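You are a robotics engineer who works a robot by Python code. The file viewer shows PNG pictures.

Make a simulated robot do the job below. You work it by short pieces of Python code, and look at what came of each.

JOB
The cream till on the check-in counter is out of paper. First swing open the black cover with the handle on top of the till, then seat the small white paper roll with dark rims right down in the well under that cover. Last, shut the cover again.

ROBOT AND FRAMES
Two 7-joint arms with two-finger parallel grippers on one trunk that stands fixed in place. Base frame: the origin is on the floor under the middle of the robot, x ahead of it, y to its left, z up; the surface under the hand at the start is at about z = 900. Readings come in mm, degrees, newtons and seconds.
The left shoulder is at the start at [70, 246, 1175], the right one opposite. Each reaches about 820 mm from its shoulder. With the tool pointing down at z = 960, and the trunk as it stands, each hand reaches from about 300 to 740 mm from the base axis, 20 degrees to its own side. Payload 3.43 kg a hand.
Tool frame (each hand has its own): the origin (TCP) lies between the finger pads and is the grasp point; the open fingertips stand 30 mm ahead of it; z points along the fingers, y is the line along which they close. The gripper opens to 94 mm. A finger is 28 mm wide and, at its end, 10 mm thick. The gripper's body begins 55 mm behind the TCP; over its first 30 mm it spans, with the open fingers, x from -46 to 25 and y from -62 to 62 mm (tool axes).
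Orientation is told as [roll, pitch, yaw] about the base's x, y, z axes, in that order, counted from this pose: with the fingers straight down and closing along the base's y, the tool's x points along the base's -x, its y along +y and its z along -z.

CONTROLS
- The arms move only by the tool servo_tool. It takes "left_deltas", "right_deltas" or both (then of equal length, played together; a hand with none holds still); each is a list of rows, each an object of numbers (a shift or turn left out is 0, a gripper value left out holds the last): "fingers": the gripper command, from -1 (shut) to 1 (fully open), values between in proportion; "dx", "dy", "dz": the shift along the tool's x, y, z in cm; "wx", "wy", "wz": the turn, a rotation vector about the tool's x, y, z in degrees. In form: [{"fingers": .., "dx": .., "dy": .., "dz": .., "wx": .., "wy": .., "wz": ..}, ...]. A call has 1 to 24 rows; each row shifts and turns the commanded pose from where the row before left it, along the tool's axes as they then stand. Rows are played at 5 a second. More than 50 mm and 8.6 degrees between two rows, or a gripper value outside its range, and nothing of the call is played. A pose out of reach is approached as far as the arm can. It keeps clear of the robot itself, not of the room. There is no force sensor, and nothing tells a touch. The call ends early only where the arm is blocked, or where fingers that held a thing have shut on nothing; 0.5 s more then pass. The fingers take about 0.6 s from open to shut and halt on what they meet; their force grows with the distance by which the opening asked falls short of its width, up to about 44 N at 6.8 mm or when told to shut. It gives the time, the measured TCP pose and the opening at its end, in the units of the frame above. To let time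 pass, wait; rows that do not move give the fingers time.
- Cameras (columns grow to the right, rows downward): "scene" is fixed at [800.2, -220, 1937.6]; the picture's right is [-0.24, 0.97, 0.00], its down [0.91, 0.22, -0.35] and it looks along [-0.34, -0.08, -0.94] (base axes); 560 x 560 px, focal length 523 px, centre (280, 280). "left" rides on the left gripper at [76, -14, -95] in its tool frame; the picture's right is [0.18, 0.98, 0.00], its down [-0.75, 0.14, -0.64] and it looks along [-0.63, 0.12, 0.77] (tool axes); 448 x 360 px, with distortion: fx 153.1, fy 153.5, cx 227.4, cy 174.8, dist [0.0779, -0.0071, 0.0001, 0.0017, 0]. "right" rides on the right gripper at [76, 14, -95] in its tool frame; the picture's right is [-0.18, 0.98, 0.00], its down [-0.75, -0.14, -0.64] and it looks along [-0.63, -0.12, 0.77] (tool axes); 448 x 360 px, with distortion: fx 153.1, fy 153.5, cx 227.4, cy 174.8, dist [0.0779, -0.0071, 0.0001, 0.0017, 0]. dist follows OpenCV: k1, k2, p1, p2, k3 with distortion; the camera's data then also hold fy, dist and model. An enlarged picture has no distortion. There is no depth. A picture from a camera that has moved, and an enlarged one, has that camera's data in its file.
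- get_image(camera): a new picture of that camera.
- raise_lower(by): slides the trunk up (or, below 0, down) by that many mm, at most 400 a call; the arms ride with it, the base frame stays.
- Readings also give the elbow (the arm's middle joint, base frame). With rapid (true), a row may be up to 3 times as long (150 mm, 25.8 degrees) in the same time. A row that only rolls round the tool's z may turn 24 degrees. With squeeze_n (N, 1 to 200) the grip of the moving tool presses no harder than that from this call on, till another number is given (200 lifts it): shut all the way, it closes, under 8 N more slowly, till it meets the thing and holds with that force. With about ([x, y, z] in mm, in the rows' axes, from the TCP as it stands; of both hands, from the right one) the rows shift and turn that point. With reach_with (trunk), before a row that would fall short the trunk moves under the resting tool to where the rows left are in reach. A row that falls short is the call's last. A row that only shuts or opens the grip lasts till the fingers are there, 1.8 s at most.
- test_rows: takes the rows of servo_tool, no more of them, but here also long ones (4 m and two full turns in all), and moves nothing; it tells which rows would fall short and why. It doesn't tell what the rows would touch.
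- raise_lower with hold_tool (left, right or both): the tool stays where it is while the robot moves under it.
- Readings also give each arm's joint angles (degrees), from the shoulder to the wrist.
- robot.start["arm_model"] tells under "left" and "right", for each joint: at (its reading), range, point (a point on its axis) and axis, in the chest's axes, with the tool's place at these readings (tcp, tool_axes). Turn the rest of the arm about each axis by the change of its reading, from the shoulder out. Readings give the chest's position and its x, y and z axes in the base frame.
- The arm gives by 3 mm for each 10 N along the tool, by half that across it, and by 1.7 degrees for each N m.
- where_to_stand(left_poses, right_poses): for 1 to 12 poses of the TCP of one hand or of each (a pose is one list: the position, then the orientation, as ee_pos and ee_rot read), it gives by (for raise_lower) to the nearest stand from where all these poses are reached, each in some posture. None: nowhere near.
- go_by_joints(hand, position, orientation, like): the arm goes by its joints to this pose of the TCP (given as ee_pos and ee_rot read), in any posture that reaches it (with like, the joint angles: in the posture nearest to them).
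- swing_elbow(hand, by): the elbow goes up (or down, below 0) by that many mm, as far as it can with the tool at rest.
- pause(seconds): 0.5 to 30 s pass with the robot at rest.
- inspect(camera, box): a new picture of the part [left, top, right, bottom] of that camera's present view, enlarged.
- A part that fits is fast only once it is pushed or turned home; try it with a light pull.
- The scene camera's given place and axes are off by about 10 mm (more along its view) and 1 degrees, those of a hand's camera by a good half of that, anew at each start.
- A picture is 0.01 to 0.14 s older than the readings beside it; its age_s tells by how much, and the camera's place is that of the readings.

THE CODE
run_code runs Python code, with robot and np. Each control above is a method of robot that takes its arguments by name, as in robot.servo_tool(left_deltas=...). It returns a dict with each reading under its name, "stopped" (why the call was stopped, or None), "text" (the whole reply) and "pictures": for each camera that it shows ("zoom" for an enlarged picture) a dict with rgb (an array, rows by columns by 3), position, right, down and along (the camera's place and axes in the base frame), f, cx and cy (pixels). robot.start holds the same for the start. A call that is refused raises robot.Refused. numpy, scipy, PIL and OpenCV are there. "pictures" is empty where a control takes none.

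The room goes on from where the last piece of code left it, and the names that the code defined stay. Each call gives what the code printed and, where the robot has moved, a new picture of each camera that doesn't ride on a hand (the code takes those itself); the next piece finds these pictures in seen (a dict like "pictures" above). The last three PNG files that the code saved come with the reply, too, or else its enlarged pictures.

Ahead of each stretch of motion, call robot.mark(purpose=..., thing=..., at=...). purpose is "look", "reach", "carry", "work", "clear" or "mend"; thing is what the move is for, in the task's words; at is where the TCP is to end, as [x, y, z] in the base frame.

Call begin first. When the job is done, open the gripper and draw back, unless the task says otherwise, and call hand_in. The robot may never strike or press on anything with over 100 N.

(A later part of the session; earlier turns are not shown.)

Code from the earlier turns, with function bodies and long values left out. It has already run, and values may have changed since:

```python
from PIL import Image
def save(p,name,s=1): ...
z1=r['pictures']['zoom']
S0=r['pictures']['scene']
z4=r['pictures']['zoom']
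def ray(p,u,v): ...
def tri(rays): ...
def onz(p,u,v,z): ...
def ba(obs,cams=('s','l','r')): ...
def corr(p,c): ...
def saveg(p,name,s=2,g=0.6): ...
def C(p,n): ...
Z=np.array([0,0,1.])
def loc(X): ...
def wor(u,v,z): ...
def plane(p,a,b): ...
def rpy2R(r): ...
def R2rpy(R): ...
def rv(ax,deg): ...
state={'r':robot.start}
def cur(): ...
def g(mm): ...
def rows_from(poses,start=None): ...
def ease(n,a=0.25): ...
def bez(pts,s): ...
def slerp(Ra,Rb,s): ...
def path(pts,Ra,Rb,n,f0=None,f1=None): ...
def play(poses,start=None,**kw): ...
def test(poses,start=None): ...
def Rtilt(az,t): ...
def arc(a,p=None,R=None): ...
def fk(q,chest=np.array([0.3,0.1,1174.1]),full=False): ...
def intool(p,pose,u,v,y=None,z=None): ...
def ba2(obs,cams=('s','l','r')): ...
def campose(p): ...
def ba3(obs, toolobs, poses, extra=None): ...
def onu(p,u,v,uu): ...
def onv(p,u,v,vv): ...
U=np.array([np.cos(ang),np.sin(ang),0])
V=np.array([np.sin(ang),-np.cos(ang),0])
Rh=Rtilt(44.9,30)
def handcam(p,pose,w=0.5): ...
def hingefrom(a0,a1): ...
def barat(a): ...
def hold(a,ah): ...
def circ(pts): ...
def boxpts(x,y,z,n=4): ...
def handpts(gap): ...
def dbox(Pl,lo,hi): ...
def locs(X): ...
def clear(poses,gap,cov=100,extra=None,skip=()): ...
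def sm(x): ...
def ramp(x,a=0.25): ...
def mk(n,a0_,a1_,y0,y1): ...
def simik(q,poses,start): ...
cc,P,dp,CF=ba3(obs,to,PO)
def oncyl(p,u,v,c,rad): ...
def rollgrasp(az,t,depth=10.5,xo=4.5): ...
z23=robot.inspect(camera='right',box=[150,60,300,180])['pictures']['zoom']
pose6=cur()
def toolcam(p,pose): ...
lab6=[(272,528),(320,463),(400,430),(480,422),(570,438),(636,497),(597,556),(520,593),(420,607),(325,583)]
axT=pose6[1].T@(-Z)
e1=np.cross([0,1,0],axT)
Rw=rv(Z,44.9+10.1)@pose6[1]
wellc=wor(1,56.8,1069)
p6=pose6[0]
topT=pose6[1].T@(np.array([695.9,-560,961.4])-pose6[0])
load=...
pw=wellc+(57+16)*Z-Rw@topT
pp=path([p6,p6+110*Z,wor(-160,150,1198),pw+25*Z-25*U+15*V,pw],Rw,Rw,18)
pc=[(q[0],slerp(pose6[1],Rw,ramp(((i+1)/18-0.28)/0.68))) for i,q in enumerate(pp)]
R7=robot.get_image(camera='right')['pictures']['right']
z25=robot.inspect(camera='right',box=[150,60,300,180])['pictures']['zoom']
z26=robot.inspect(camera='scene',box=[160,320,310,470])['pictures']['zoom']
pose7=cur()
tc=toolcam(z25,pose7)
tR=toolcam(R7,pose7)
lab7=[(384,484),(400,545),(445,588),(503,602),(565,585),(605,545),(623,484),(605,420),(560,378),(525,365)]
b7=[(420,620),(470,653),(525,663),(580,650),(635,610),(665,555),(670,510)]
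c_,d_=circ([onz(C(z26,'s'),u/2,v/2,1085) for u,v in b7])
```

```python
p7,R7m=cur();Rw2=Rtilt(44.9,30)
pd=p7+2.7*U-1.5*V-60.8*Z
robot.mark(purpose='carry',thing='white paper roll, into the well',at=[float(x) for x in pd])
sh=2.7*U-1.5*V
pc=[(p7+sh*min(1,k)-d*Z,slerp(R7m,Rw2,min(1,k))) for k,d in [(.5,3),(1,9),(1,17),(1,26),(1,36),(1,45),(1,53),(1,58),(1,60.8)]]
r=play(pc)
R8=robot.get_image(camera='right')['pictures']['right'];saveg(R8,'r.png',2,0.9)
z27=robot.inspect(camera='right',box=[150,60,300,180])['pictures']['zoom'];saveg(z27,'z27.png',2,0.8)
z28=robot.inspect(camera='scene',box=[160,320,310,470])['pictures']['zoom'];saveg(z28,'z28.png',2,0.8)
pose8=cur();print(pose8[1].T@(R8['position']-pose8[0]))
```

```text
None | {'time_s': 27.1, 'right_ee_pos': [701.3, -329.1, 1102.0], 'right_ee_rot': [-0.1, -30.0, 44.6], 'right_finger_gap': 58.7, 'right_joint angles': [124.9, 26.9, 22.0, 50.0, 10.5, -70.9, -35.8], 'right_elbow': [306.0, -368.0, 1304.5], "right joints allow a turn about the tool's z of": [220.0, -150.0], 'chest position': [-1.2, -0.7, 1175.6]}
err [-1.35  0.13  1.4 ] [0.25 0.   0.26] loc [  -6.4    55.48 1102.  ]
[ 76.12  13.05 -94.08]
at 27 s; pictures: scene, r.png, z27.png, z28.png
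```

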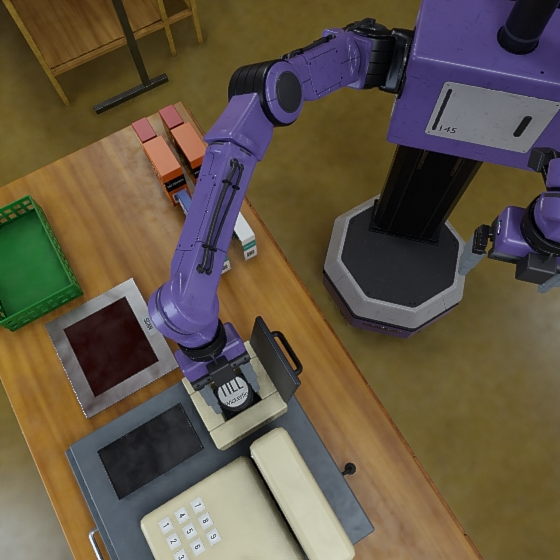

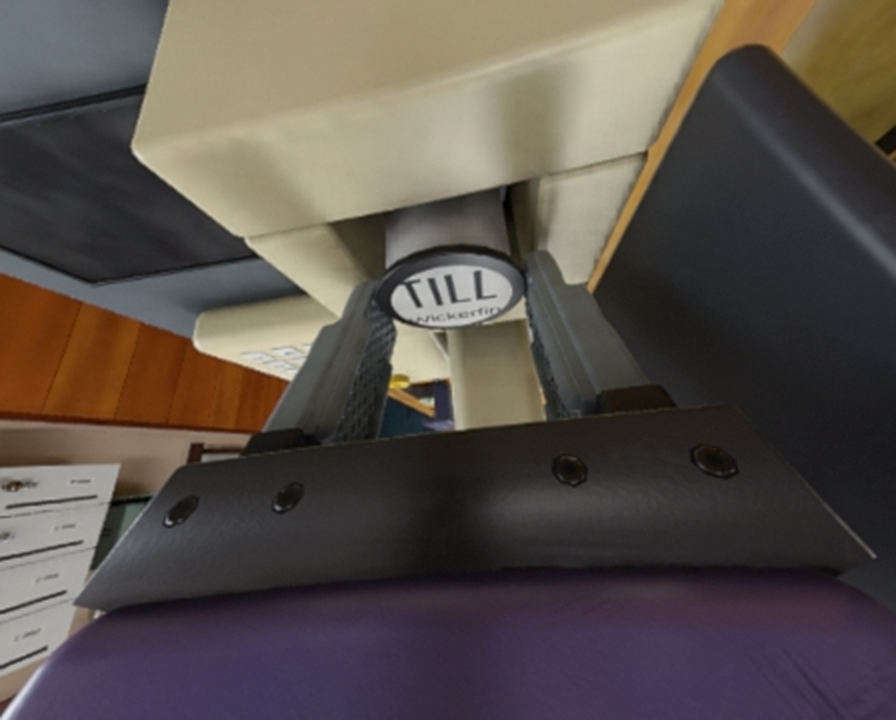

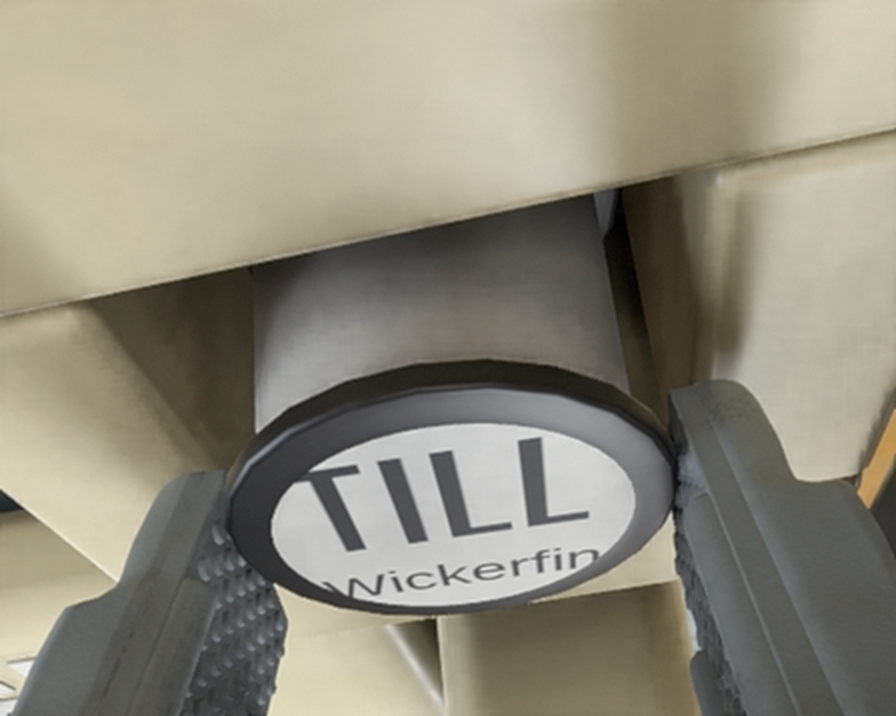

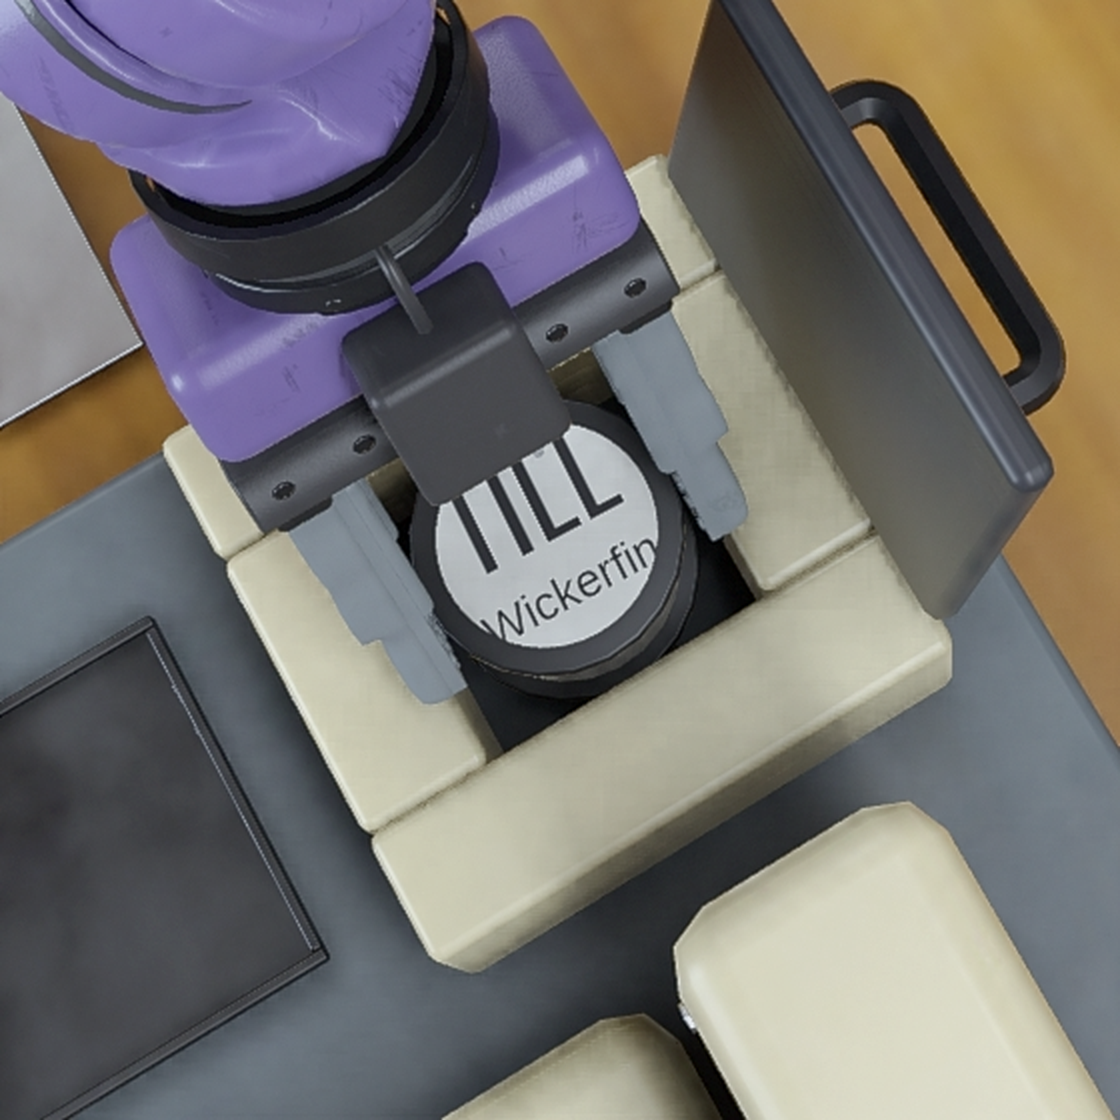

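```python
robot.mark(purpose='clear',thing='white paper roll in the well',at=[float(x) for x in pose8[0]])
r=play([(pose8[0],pose8[1],g(68))])
R9=robot.get_image(camera='right')['pictures']['right'];saveg(R9,'r.png',2,0.9)
z29=robot.inspect(camera='right',box=[150,60,300,180])['pictures']['zoom'];saveg(z29,'z29.png',2,0.8)
z30=robot.inspect(camera='scene',box=[160,320,310,470])['pictures']['zoom'];saveg(z30,'z30.png',2,0.8)
pose9=cur()
```

```text
None | {'time_s': 27.7, 'right_ee_pos': [701.2, -328.6, 1101.7], 'right_ee_rot': [-0.2, -30.1, 44.7], 'right_finger_gap': 67.8, 'right_joint angles': [124.8, 26.9, 22.0, 50.0, 10.5, -70.9, -35.8], 'right_elbow': [302.7, -366.7, 1303.5], "right joints allow a turn about the tool's z of": [220.0, -150.0], 'chest position': [-1.4, -0.6, 1175.6]}
err [-0.1  0.5 -0.3] [ 0.05 -0.1  -0.09] loc [  -6.12   55.05 1101.7 ]
at 28 s; pictures: scene, r.png, z29.png, z30.png
```

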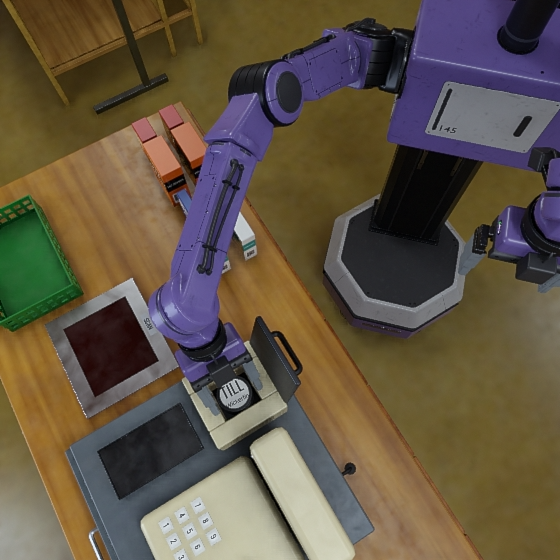

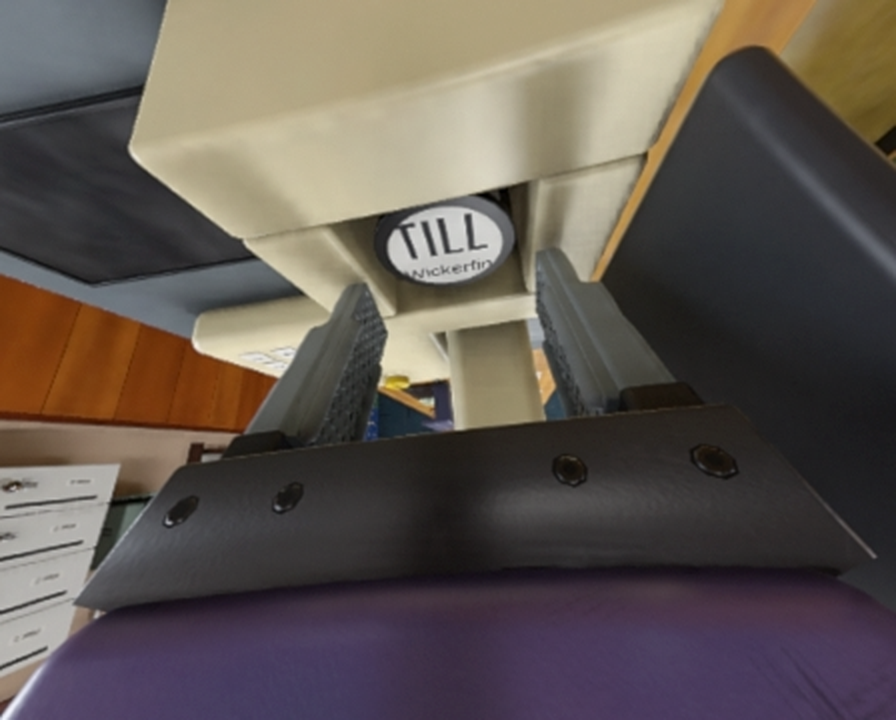

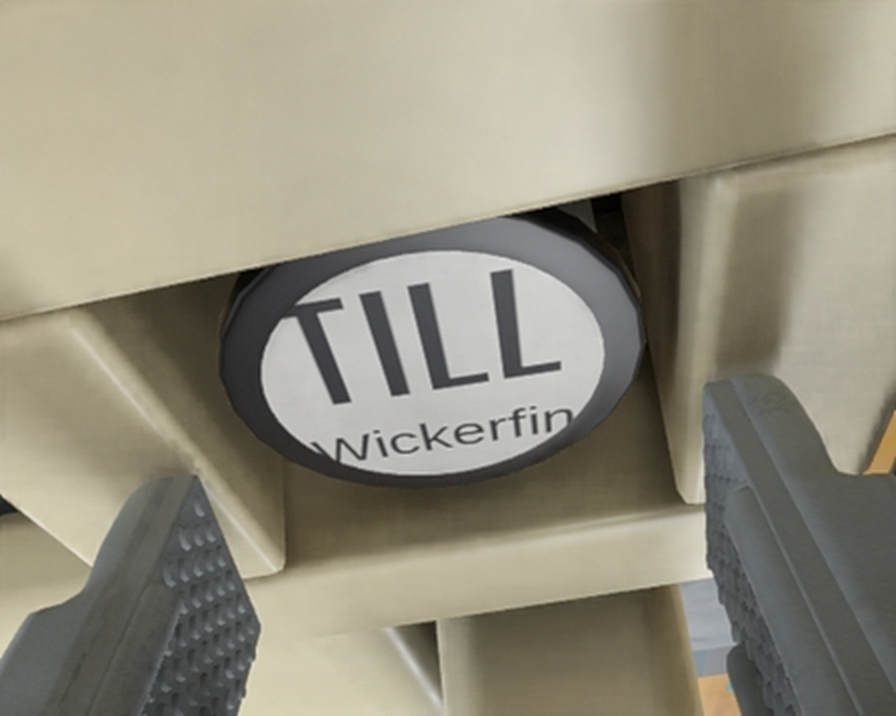

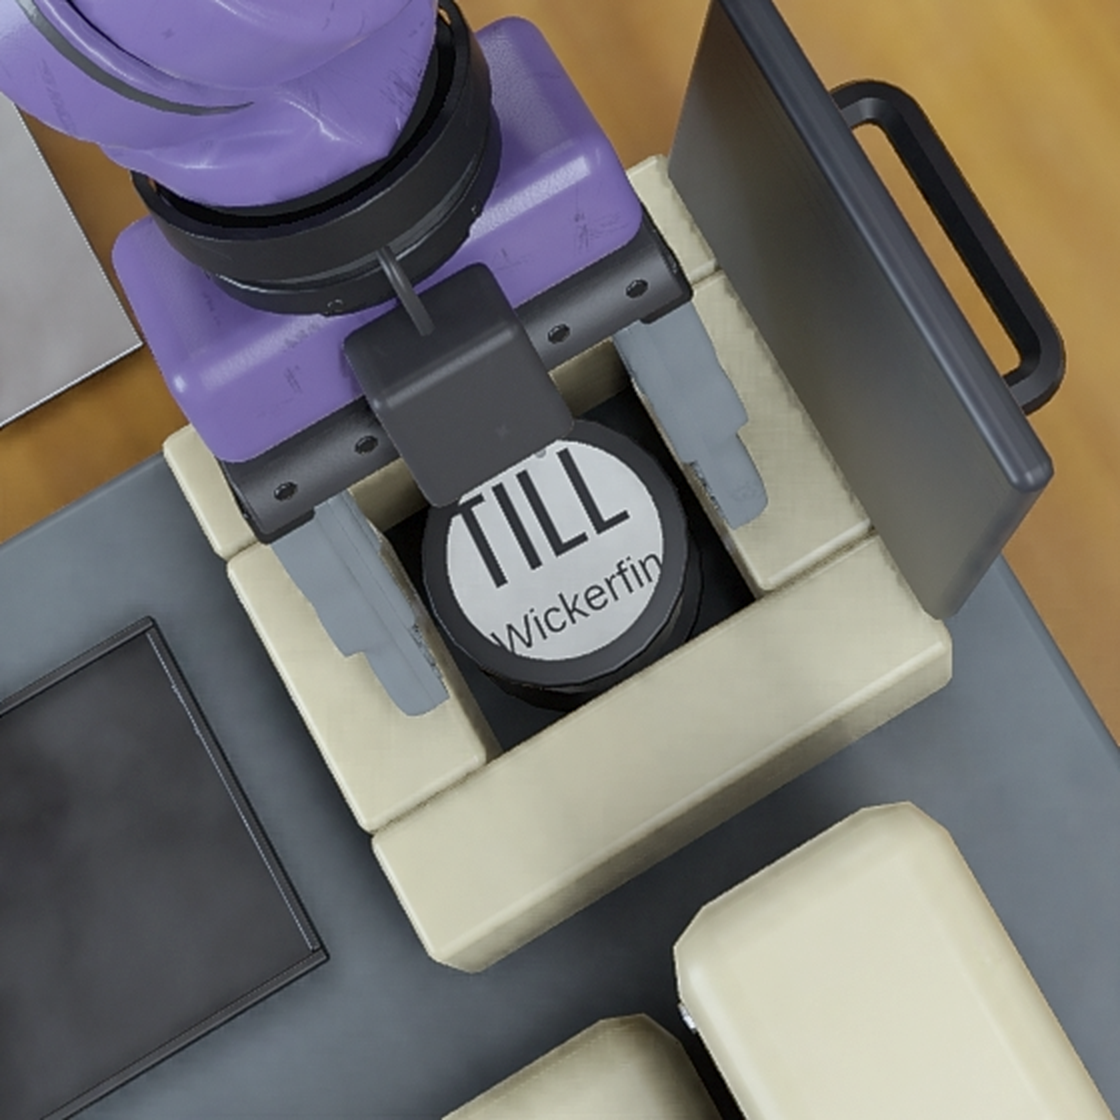

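```python
tc=toolcam(z29,pose9)
for a,b in [((495,588),(334,404)),((556,556),(433,390)),((628,518),(561,370)),((485,487),(359,294)),((567,448),(513,269))]:
    X,e=tri([ray(C(z30,'s'),a[0]/2,a[1]/2),ray(tc,b[0]/2,b[1]/2)]);print('roll top',loc(X),np.round(e,1))
X,e=tri([ray(C(z30,'s'),488/2,763/2),ray(tc,284/2,572/2)]);print('well edge',loc(X),np.round(e,1))
X,e=tri([ray(C(z4,'l'),750/2,345/2),ray(C(z1,'s'),950/2,678/2)]);print('housing base',loc(X))
hinge=wor(0,-4.7,1070.3)
p9,R9m=cur()
Rt=rv(-U,98)@Rh;bo=wor(1,-51.3,1135.4);pt=bo-17*Rt[:,2];print(loc(pt))
n=22
pp=path([p9,p9-70*R9m[:,2]+10*Z,wor(-190,90,1170),wor(-170,-90,1170),pt-120*Rt[:,2],pt],R9m,R9m,n)
pb=[(q[0],slerp(R9m,Rt,ramp(((i+1)/n-0.12)/0.72)),g(34) if i>2 else g(68)) for i,q in enumerate(pp)]
rows=rows_from(pb);print(max(np.linalg.norm([r_['dx'],r_['dy'],r_['dz']]) for r_ in rows),max(np.linalg.norm([r_['wx'],r_['wy'],r_['wz']]) for r_ in rows))
for q in pb: print(loc(q[0]),end=' ');clear([q],34)
cl=[(hinge+rv(-U,-a)@(pt-hinge),rv(-U,-a)@Rt) for a in np.arange(10,101,10)]
test(pb);test(pb[1::2]+cl)
print(simik(state['r']['right_joint angles'],pb+cl,cur())[1::2].round(0))
```

```text
roll top [   1.7    71.95 1057.99] [0.9 0.9]
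roll top [   2.45   57.13 1058.23] [0.6 0.6]
roll top [   3.31   38.95 1058.25] [0.8 0.8]
roll top [ -18.88   62.79 1058.47] [1.2 1.2]
roll top [ -17.33   43.23 1058.04] [0.7 0.7]
well edge [  34.97   91.44 1065.9 ] [0.5 0.5]
housing base [  64.8    -7.28 1003.77]
[  -7.5   -65.88 1133.35]
2.134371130421469 7.975433667498496
[  -8.29   55.08 1105.67] {'housing': (2.1, 'fing', 0), 'till': (66.1, 'fing', 0), 'disp': (63.8, 'fing', 0), 'keys': (71.1, 'fing', 0), 'boxes': (147.1, 'cam', 0), 'basket': (308.4, 'cam', 0), 'cover': (10.3, 'body', 0), 'handle': (21.3, 'body', 0)}
[ -13.06   55.3  1112.59] {'housing': (9.0, 'fing', 0), 'till': (73.0, 'fing', 0), 'disp': (68.5, 'fing', 0), 'keys': (77.1, 'fing', 0), 'boxes': (147.3, 'cam', 0), 'basket': (307.7, 'cam', 0), 'cover': (12.4, 'body', 0), 'handle': (25.0, 'body', 0)}
[ -21.42   55.79 1121.59] {'housing': (17.8, 'fing', 0), 'till': (81.8, 'fing', 0), 'disp': (76.9, 'fing', 0), 'keys': (87.7, 'fing', 0), 'boxes': (146.5, 'cam', 0), 'basket': (305.6, 'cam', 0), 'cover': (14.9, 'body', 0), 'handle': (31.5, 'fing', 0)}
[ -34.13   56.23 1131.58] {'housing': (26.9, 'fing', 0), 'till': (90.9, 'fing', 0), 'disp': (89.7, 'fing', 0), 'keys': (103.3, 'fing', 0), 'boxes': (143.7, 'cam', 0), 'basket': (301.7, 'cam', 0), 'cover': (16.2, 'body', 0), 'handle': (43.4, 'body', 0)}
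[ -51.48   55.53 1141.5 ] {'housing': (35.1, 'fing', 0), 'till': (99.1, 'fing', 0), 'disp': (107.1, 'fing', 0), 'keys': (123.6, 'fing', 0), 'boxes': (138.4, 'cam', 0), 'basket': (296.5, 'cam', 0), 'cover': (14.2, 'body', 0), 'handle': (48.8, 'fing', 0)}
[ -70.91   52.22 1149.69] {'housing': (41.2, 'fing', 0), 'till': (105.0, 'fing', 0), 'disp': (126.5, 'fing', 0), 'keys': (145.6, 'fing', 0), 'boxes': (131.4, 'cam', 0), 'basket': (291.9, 'cam', 0), 'cover': (20.1, 'body', 0), 'handle': (49.5, 'fing', 0)}
[ -90.1    45.1  1155.66] {'housing': (50.4, 'fing', 0), 'till': (108.9, 'fing', 0), 'disp': (145.7, 'fing', 0), 'keys': (167.1, 'fing', 0), 'boxes': (123.6, 'cam', 0), 'basket': (289.8, 'cam', 0), 'cover': (35.9, 'fing', 0), 'handle': (54.6, 'fing', 0)}
[-107.36   33.19 1159.43] {'housing': (60.3, 'fing', 0), 'till': (113.4, 'fing', 0), 'disp': (163.0, 'fing', 0), 'keys': (186.6, 'fing', 0), 'boxes': (116.8, 'cam', 0), 'basket': (291.4, 'cam', 0), 'cover': (39.9, 'fing', 0), 'handle': (61.6, 'fing', 0)}
[-120.51   16.54 1160.95] {'housing': (66.0, 'fing', 0), 'till': (117.6, 'fing', 0), 'disp': (176.2, 'fing', 0), 'keys': (202.7, 'fing', 0), 'boxes': (111.2, 'cam', 0), 'basket': (297.8, 'cam', 0), 'cover': (42.4, 'fing', 0), 'handle': (65.1, 'fing', 0)}
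[-128.06   -3.36 1160.42] {'housing': (68.6, 'fing', 0), 'till': (119.8, 'fing', 0), 'disp': (183.9, 'fing', 0), 'keys': (215.0, 'fing', 0), 'boxes': (105.1, 'cam', 0), 'basket': (308.6, 'cam', 0), 'cover': (44.2, 'fing', 0), 'handle': (66.3, 'fing', 0)}
[-129.91  -24.49 1158.33] {'housing': (70.1, 'fing', 0), 'till': (119.2, 'fing', 0), 'disp': (186.0, 'fing', 0), 'keys': (223.5, 'fing', 0), 'boxes': (97.9, 'cam', 0), 'basket': (322.5, 'cam', 0), 'cover': (45.6, 'fing', 0), 'handle': (65.9, 'fing', 0)}
[-126.75  -45.34 1155.12] {'housing': (72.1, 'fing', 0), 'till': (116.3, 'fing', 0), 'disp': (184.5, 'fing', 0), 'keys': (228.6, 'fing', 0), 'boxes': (89.8, 'cam', 0), 'basket': (336.9, 'cam', 0), 'cover': (42.6, 'fing', 0), 'handle': (62.5, 'fing', 0)}
[-119.24  -64.91 1151.11] {'housing': (75.0, 'fing', 0), 'till': (112.6, 'fing', 0), 'disp': (181.0, 'fing', 0), 'keys': (230.8, 'fing', 0), 'boxes': (81.8, 'cam', 0), 'basket': (350.1, 'cam', 0), 'cover': (35.3, 'fing', 0), 'handle': (55.0, 'fing', 0)}
[-107.76  -82.28 1146.51] {'housing': (76.7, 'fing', 0), 'till': (109.7, 'fing', 0), 'disp': (175.8, 'fing', 0), 'keys': (229.7, 'fing', 0), 'boxes': (75.6, 'cam', 0), 'basket': (362.8, 'cam', 0), 'cover': (33.5, 'fing', 0), 'handle': (45.5, 'fing', 0)}
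[ -92.4   -96.2  1141.57] {'housing': (76.4, 'fing', 0), 'till': (108.2, 'fing', 0), 'disp': (168.6, 'fing', 0), 'keys': (224.9, 'fing', 0), 'boxes': (70.6, 'cam', 0), 'basket': (374.4, 'cam', 0), 'cover': (40.1, 'fing', 0), 'handle': (37.6, 'fing', 0)}
[ -73.45 -104.53 1136.72] {'housing': (75.9, 'fing', 0), 'till': (108.0, 'fing', 0), 'disp': (157.2, 'fing', 0), 'keys': (215.9, 'fing', 0), 'boxes': (70.5, 'cam', 0), 'basket': (384.4, 'cam', 0), 'cover': (41.4, 'fing', 0), 'handle': (32.3, 'fing', 0)}
[ -52.6  -104.53 1132.92] {'housing': (73.3, 'fing', 0), 'till': (105.7, 'fing', 0), 'disp': (139.4, 'fing', 0), 'keys': (201.5, 'fing', 0), 'boxes': (76.3, 'cam', 0), 'basket': (390.7, 'cam', 0), 'cover': (42.1, 'fing', 0), 'handle': (22.1, 'fing', 0)}
[ -34.51  -96.5  1131.23] {'housing': (65.7, 'fing', 0), 'till': (100.9, 'fing', 0), 'disp': (119.7, 'fing', 0), 'keys': (184.1, 'fing', 0), 'boxes': (86.2, 'cam', 0), 'basket': (391.8, 'cam', 0), 'cover': (35.5, 'fing', 0), 'handle': (13.1, 'fing', 0)}
[ -22.28  -86.01 1131.29] {'housing': (57.5, 'fing', 0), 'till': (92.6, 'body', 0), 'disp': (103.5, 'fing', 0), 'keys': (168.9, 'fing', 0), 'boxes': (95.7, 'cam', 0), 'basket': (390.2, 'cam', 0), 'cover': (25.4, 'fing', 0), 'handle': (10.6, 'fing', 0)}
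[ -14.48  -76.59 1132.04] {'housing': (51.4, 'fing', 0), 'till': (86.0, 'body', 0), 'disp': (91.4, 'fing', 0), 'keys': (157.3, 'fing', 0), 'boxes': (103.0, 'cam', 0), 'basket': (387.9, 'cam', 0), 'cover': (16.0, 'fing', 0), 'handle': (11.2, 'fing', 0)}
[  -9.81  -69.69 1132.84] {'housing': (47.8, 'fing', 0), 'till': (81.6, 'body', 0), 'disp': (83.5, 'fing', 0), 'keys': (149.3, 'fing', 0), 'boxes': (107.6, 'cam', 0), 'basket': (385.8, 'cam', 0), 'cover': (9.0, 'fing', 0), 'handle': (11.0, 'fing', 0)}
[  -7.5   -65.88 1133.35] {'housing': (46.2, 'fing', 0), 'till': (79.5, 'body', 0), 'disp': (79.3, 'fing', 0), 'keys': (145.1, 'fing', 0), 'boxes': (109.9, 'cam', 0), 'basket': (384.6, 'cam', 0), 'cover': (5.2, 'fing', 0), 'handle': (10.9, 'fing', 0)}
every row is in reach
every row is in reach
[[127.  28.  21.  52.  10. -72. -35.]
 [133.  30.  19.  57.   7. -69. -36.]
 [147.  33.  11.  74.  -4. -55. -41.]
 [163.  30.  -1.  96. -20. -32. -45.]
 [172.  15. -12. 115. -31.  -3. -46.]
 [171. -12. -16. 130. -27.  28. -51.]
 [165. -35. -12. 138. -11.  49. -60.]
 [158. -53.  -8. 136.  10.  59. -68.]
 [147. -56. -13. 127.  20.  61. -76.]
 [142. -53. -17. 121.  21.  60. -79.]
 [140. -51. -19. 119.  20.  59. -80.]
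 [153. -34. -13. 116.   6.  37. -68.]
 [157. -12.  -8. 106.  -1.  12. -62.]
 [153.   6.  -3.  91.   3. -17. -58.]
 [142.  17.   3.  70.  14. -47. -51.]
 [122.  21.  12.  39.  28. -82. -37.]]
at 28 s; pictures: scene
```

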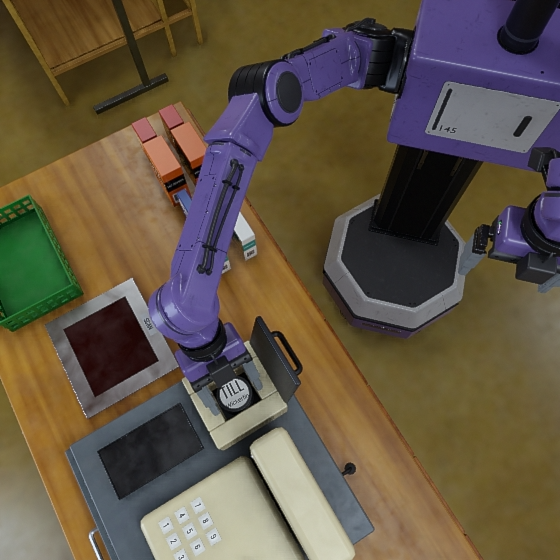

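```python
robot.mark(purpose='reach',thing='handle of the black cover',at=[float(x) for x in pt])
r=play(pb+[(pt,Rt,-1)],squeeze_n=20)
R10=robot.get_image(camera='right')['pictures']['right'];saveg(R10,'r.png',2,0.9)
z31=robot.inspect(camera='right',box=[170,90,290,186])['pictures']['zoom'];saveg(z31,'z31.png',2,0.8)
z32=robot.inspect(camera='scene',box=[160,320,310,470])['pictures']['zoom'];saveg(z32,'z32.png',2,0.8)
pose10=cur()
```

```text
None | {'time_s': 35.1, 'right_ee_pos': [616.1, -244.7, 1134.3], 'right_ee_rot': [-96.8, 4.0, 74.6], 'right_finger_gap': 9.6, 'right_joint angles': [125.0, 43.2, 39.7, 118.4, -151.2, -97.6, 59.9], 'right_elbow': [268.0, -432.2, 1285.0], "right joints allow a turn about the tool's z of": [130.0, -180.0], 'chest position': [-0.9, 0.0, 1174.6]}
err [ 1.24 -0.79  0.95] [-0.14  0.06 -0.02] loc [  -7.17  -64.44 1134.3 ]
at 35 s; pictures: scene, r.png, z31.png, z32.png
```

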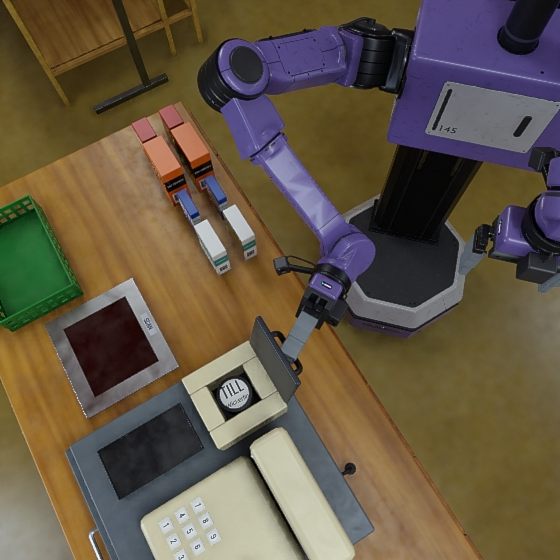

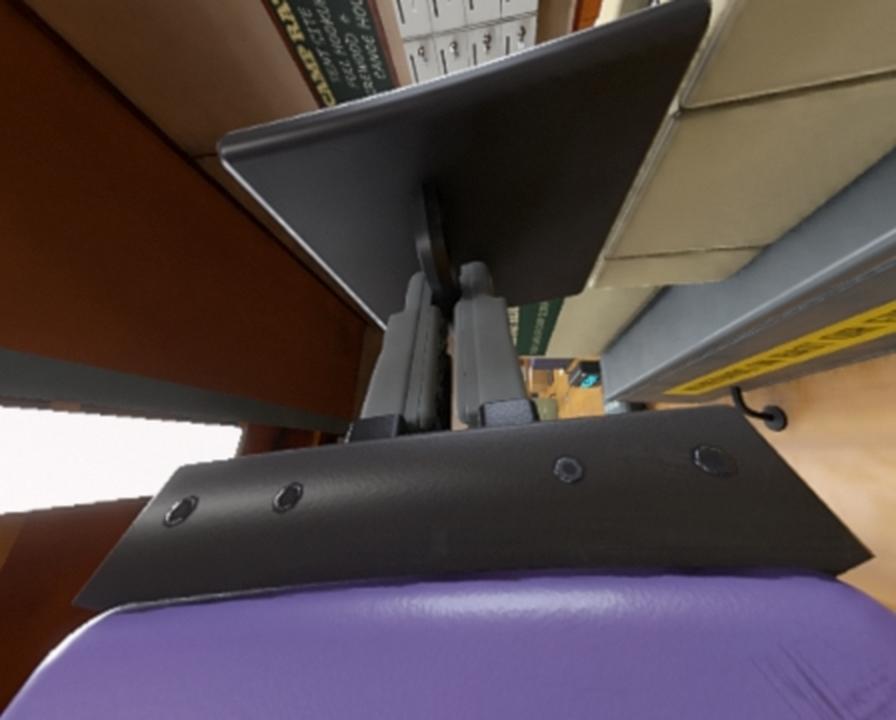

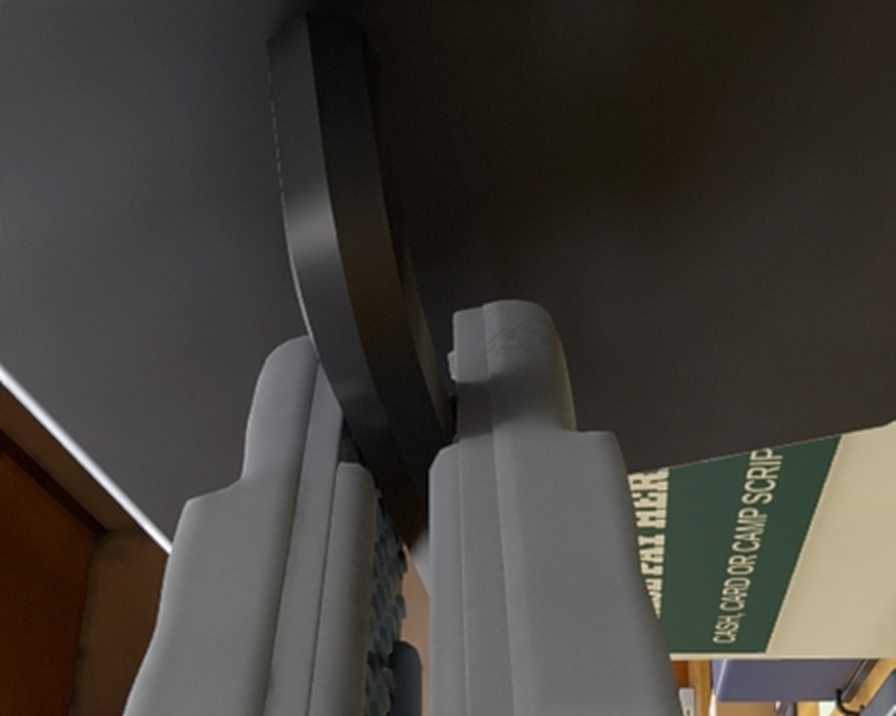

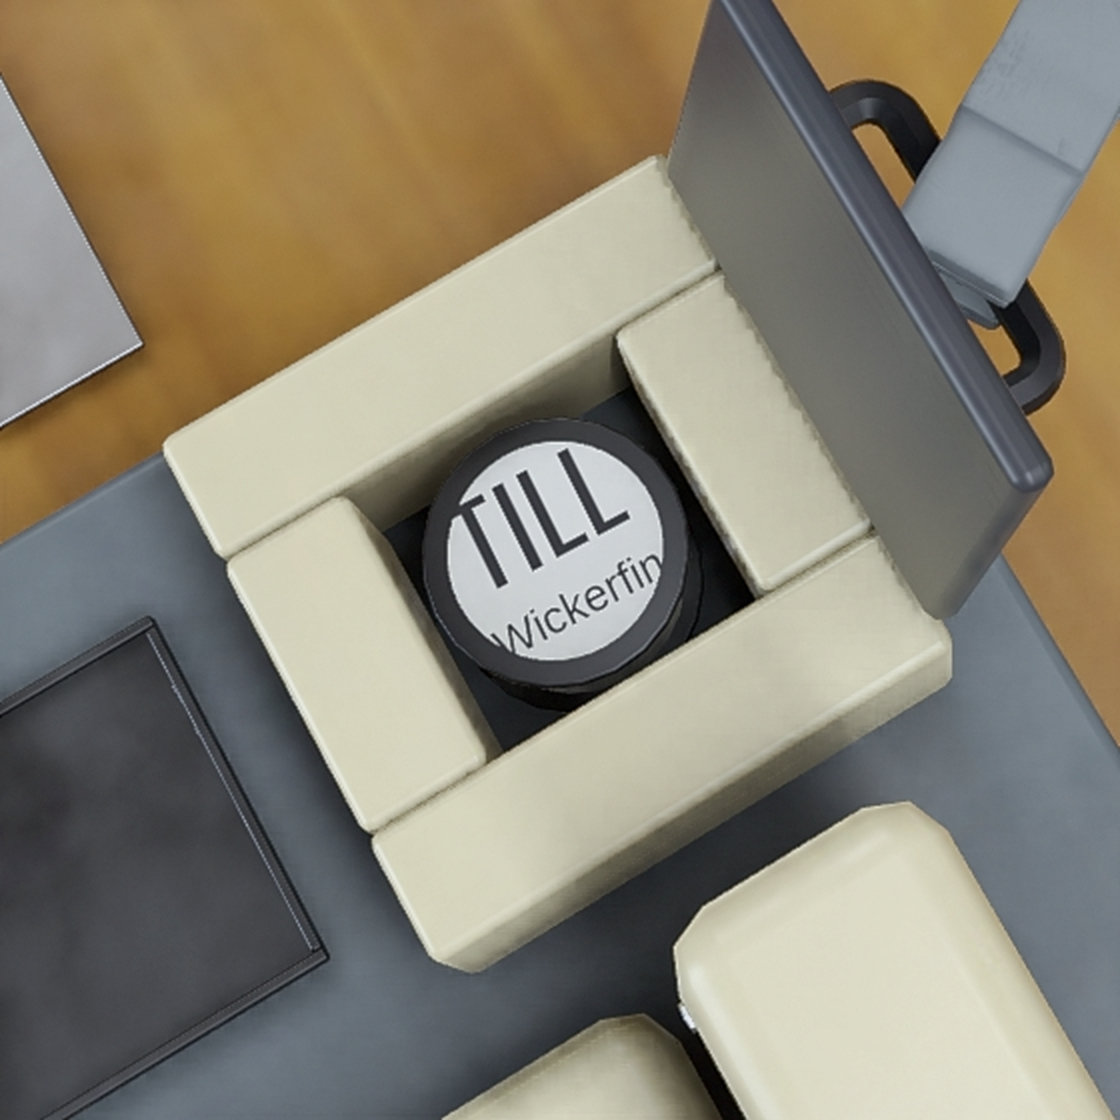

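```python
p10,R10m=cur();offb=np.array([0,0,16.5]);b10=p10+R10m@offb
pend=wor(-7.2,67.5,1117.2)
def clo(s):
    R=slerp(R10m,Rh,s);return hinge+rv(-U,-100.2*s)@(b10-hinge)-R@offb,R
dend=pend-clo(1)[0];print('end by arc',loc(clo(1)[0]),dend)
S=np.array([2,7,14,21.5,29,36.5,44,51.5,59,66.5,74,81,87,92,96,98.5,100])/100
pcl=[(clo(s)[0]+dend*s,clo(s)[1]) for s in S]
t=test(pcl)
if 'every row' in t['text'] and np.linalg.norm(dend)<5:
    robot.mark(purpose='work',thing='black cover, swing it shut',at=[float(x) for x in pend])
    r=play(pcl)
    R11=robot.get_image(camera='right')['pictures']['right'];saveg(R11,'r.png',2,0.9)
    z33=robot.inspect(camera='left',box=[25,105,145,205])['pictures']['zoom'];saveg(z33,'z33.png',2,1)
    z34=robot.inspect(camera='scene',box=[160,320,310,470])['pictures']['zoom'];saveg(z34,'z34.png',2,0.8)
    pose11=cur()
```

```text
end by arc [  -7.19   68.28 1117.77] [-0.56  0.54 -0.57]
every row is in reach
None | {'time_s': 39.1, 'right_ee_pos': [710.1, -337.7, 1118.6], 'right_ee_rot': [-0.3, -30.3, 45.2], 'right_finger_gap': 9.6, 'right_joint angles': [112.0, 35.8, 61.1, 42.5, -21.6, -83.8, -21.3], 'right_elbow': [308.6, -394.8, 1256.6], "right joints allow a turn about the tool's z of": [210.0, -160.0], 'chest position': [-1.4, 0.4, 1174.6]}
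err [0.88 0.48 1.4 ] [ 0.15 -0.3  -0.26] loc [  -6.24   67.78 1118.6 ]
at 39 s; pictures: scene, r.png, z33.png, z34.png
```

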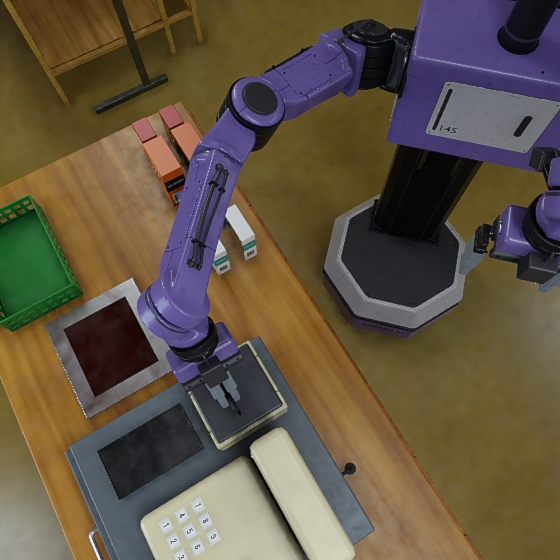

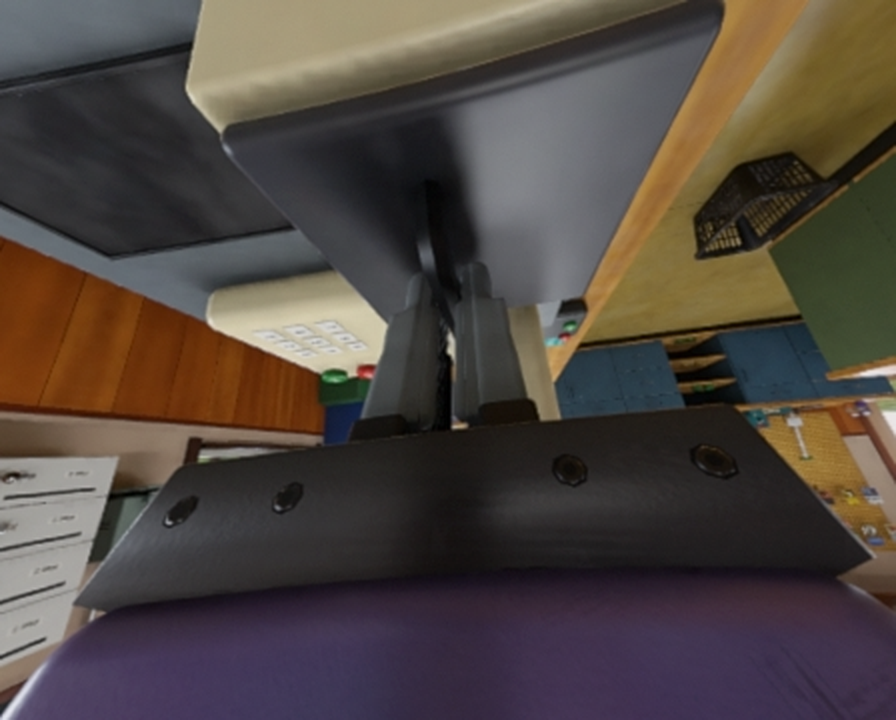

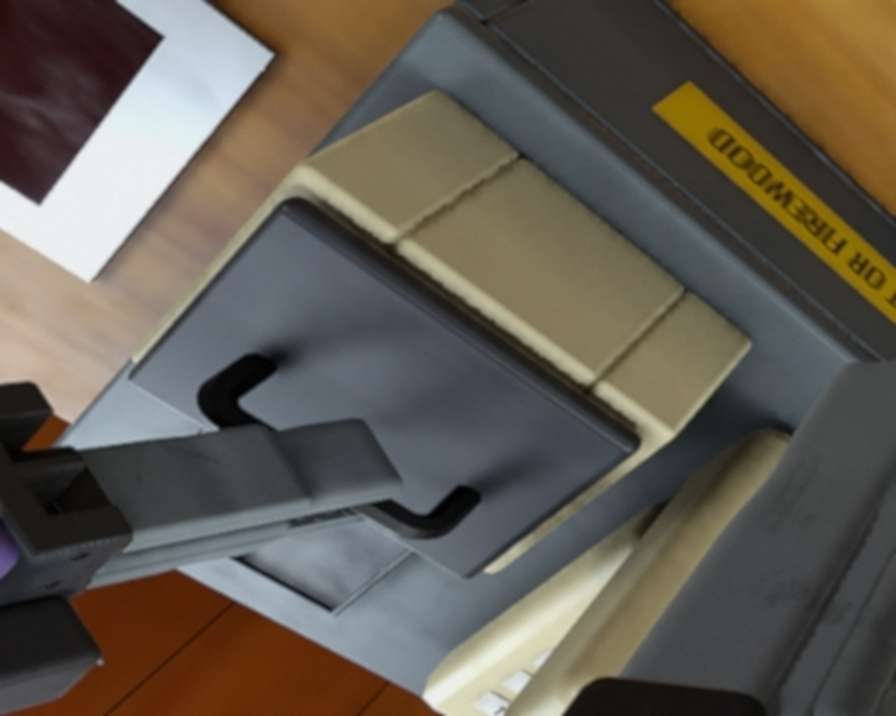

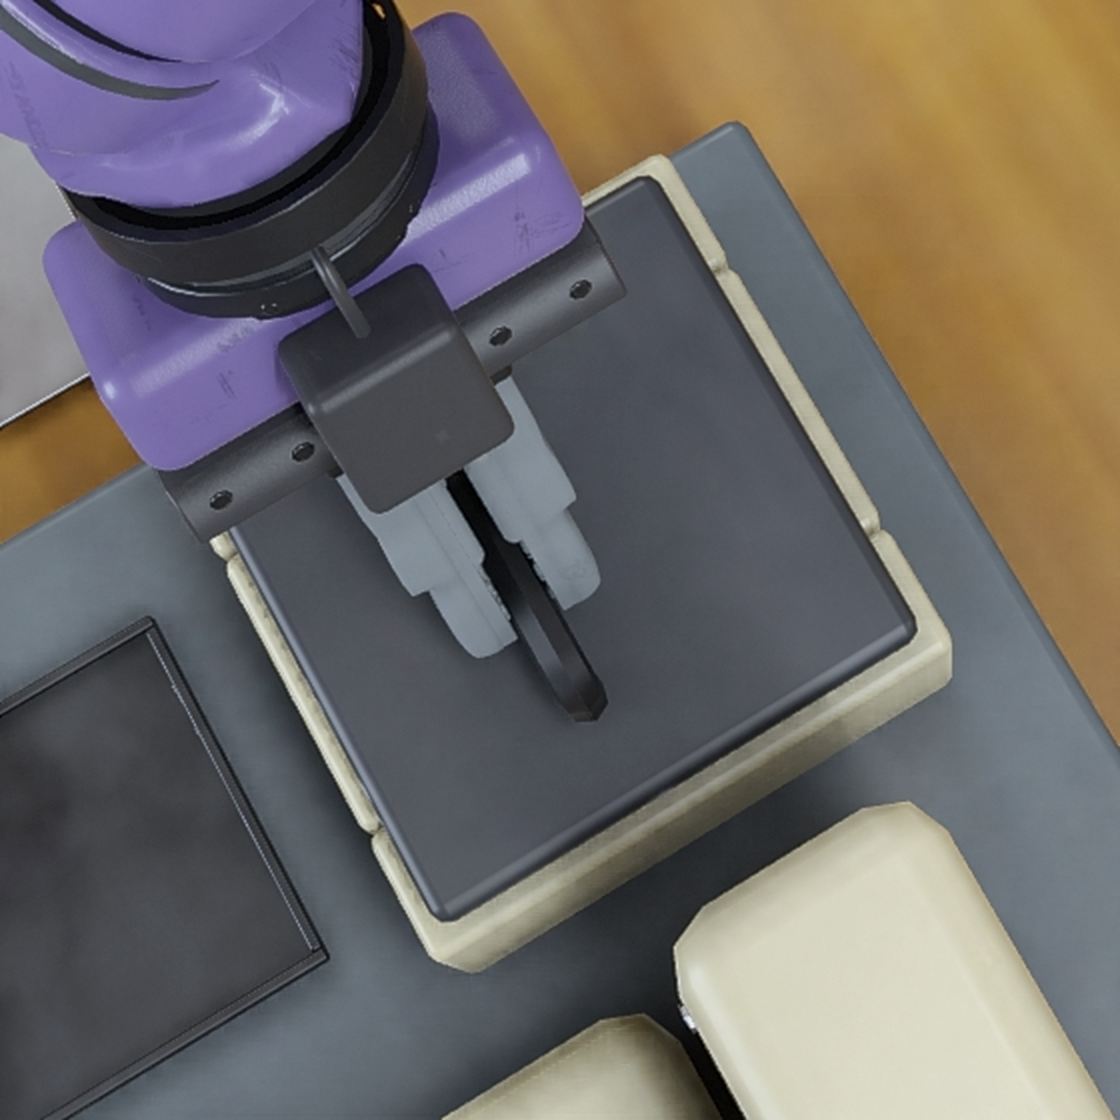

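```python
p11,R11m=cur();pf=p11-130*R11m[:,2]+np.array([-40,0,0])
robot.mark(purpose='clear',thing='handle of the black cover',at=[float(x) for x in pf])
pz=[(p11,R11m,g(30))]+path([p11,p11-70*R11m[:,2],pf],R11m,R11m,7,f1=1)
t=test(pz)
if 'every row' in t['text']:
    r=play(pz)
    z35=robot.inspect(camera='left',box=[25,105,145,205])['pictures']['zoom'];saveg(z35,'z35.png',2,1)
    z36=robot.inspect(camera='scene',box=[160,320,310,470])['pictures']['zoom']
    Image.fromarray(np.hstack([z1['rgb'],z36['rgb']]).astype(np.uint8)).save('cmp.png')
    S1=robot.get_image(camera='scene')['pictures']['scene']
    Image.fromarray(np.hstack([S0['rgb'],S1['rgb']]).astype(np.uint8)).save('cmp2.png')
```

```text
every row is in reach
None | {'time_s': 41.4, 'right_ee_pos': [623.7, -384.0, 1229.8], 'right_ee_rot': [0.0, -30.0, 44.9], 'right_finger_gap': 94.0, 'right_joint angles': [130.5, 50.1, 60.2, 59.3, -21.1, -98.0, -8.7], 'right_elbow': [236.8, -450.3, 1296.9], "right joints allow a turn about the tool's z of": [210.0, -180.0], 'chest position': [-0.3, -1.2, 1175.1]}
err [ 0.3  -0.24 -1.04] [-0.15  0.3   0.26] loc [-100.12   39.59 1229.8 ]
at 41 s; pictures: scene, z35.png, cmp.png, cmp2.png
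```

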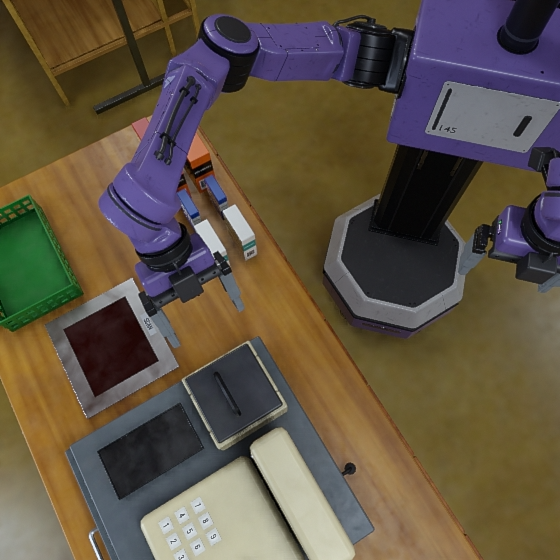

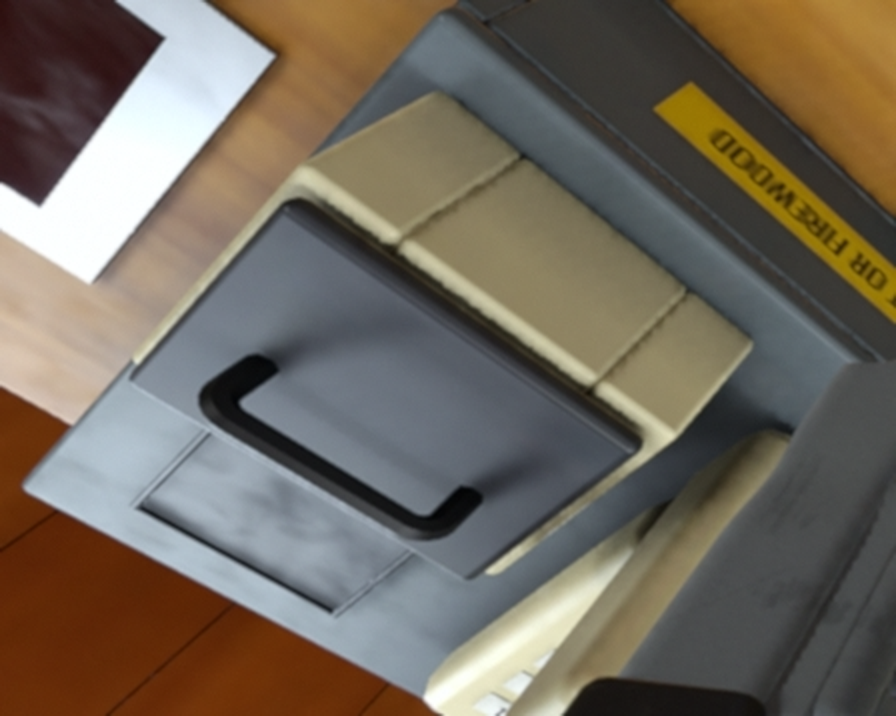

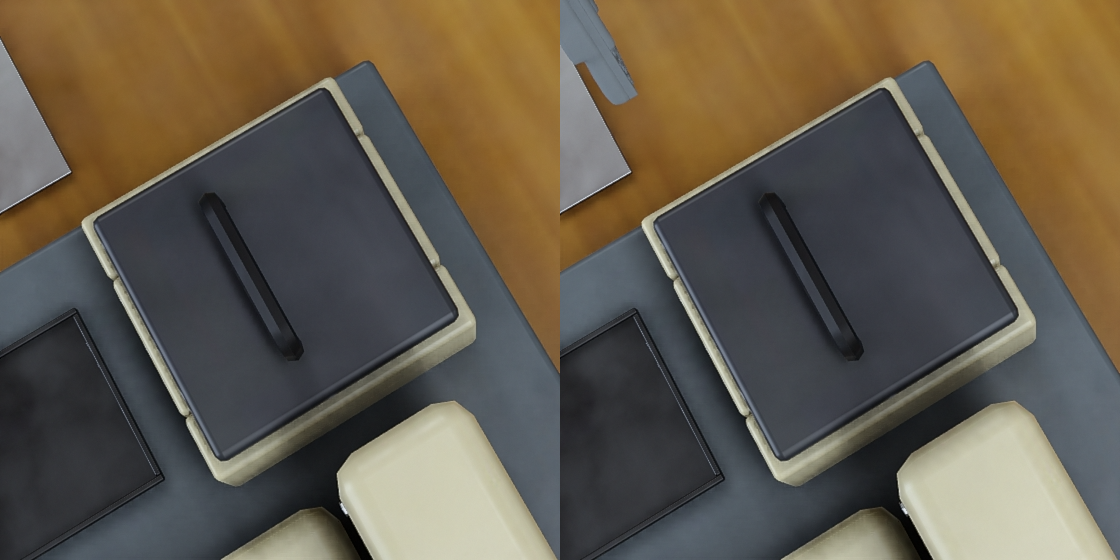

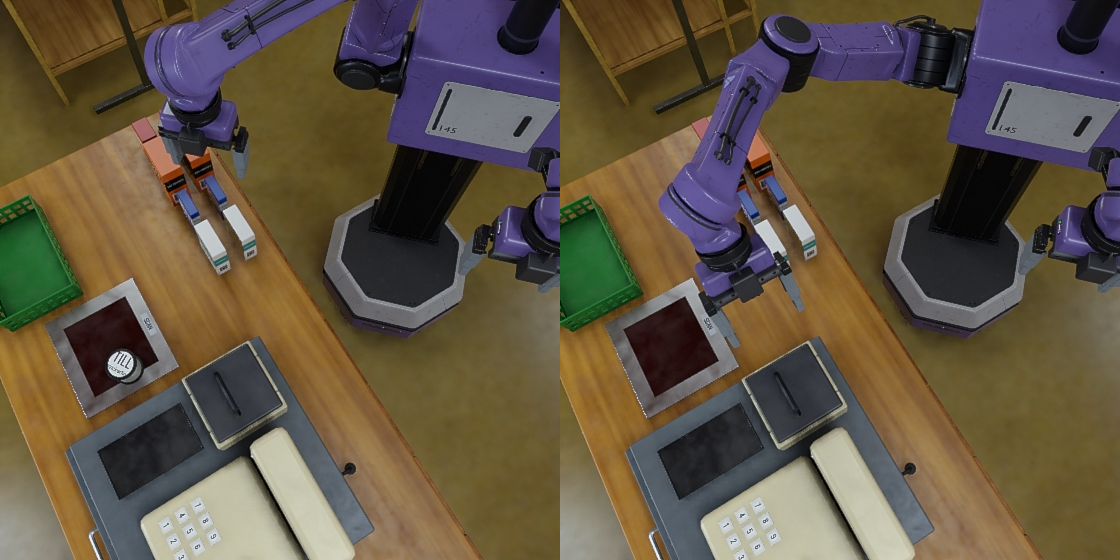

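Request:
hand_in()

```text
Handed in.
```

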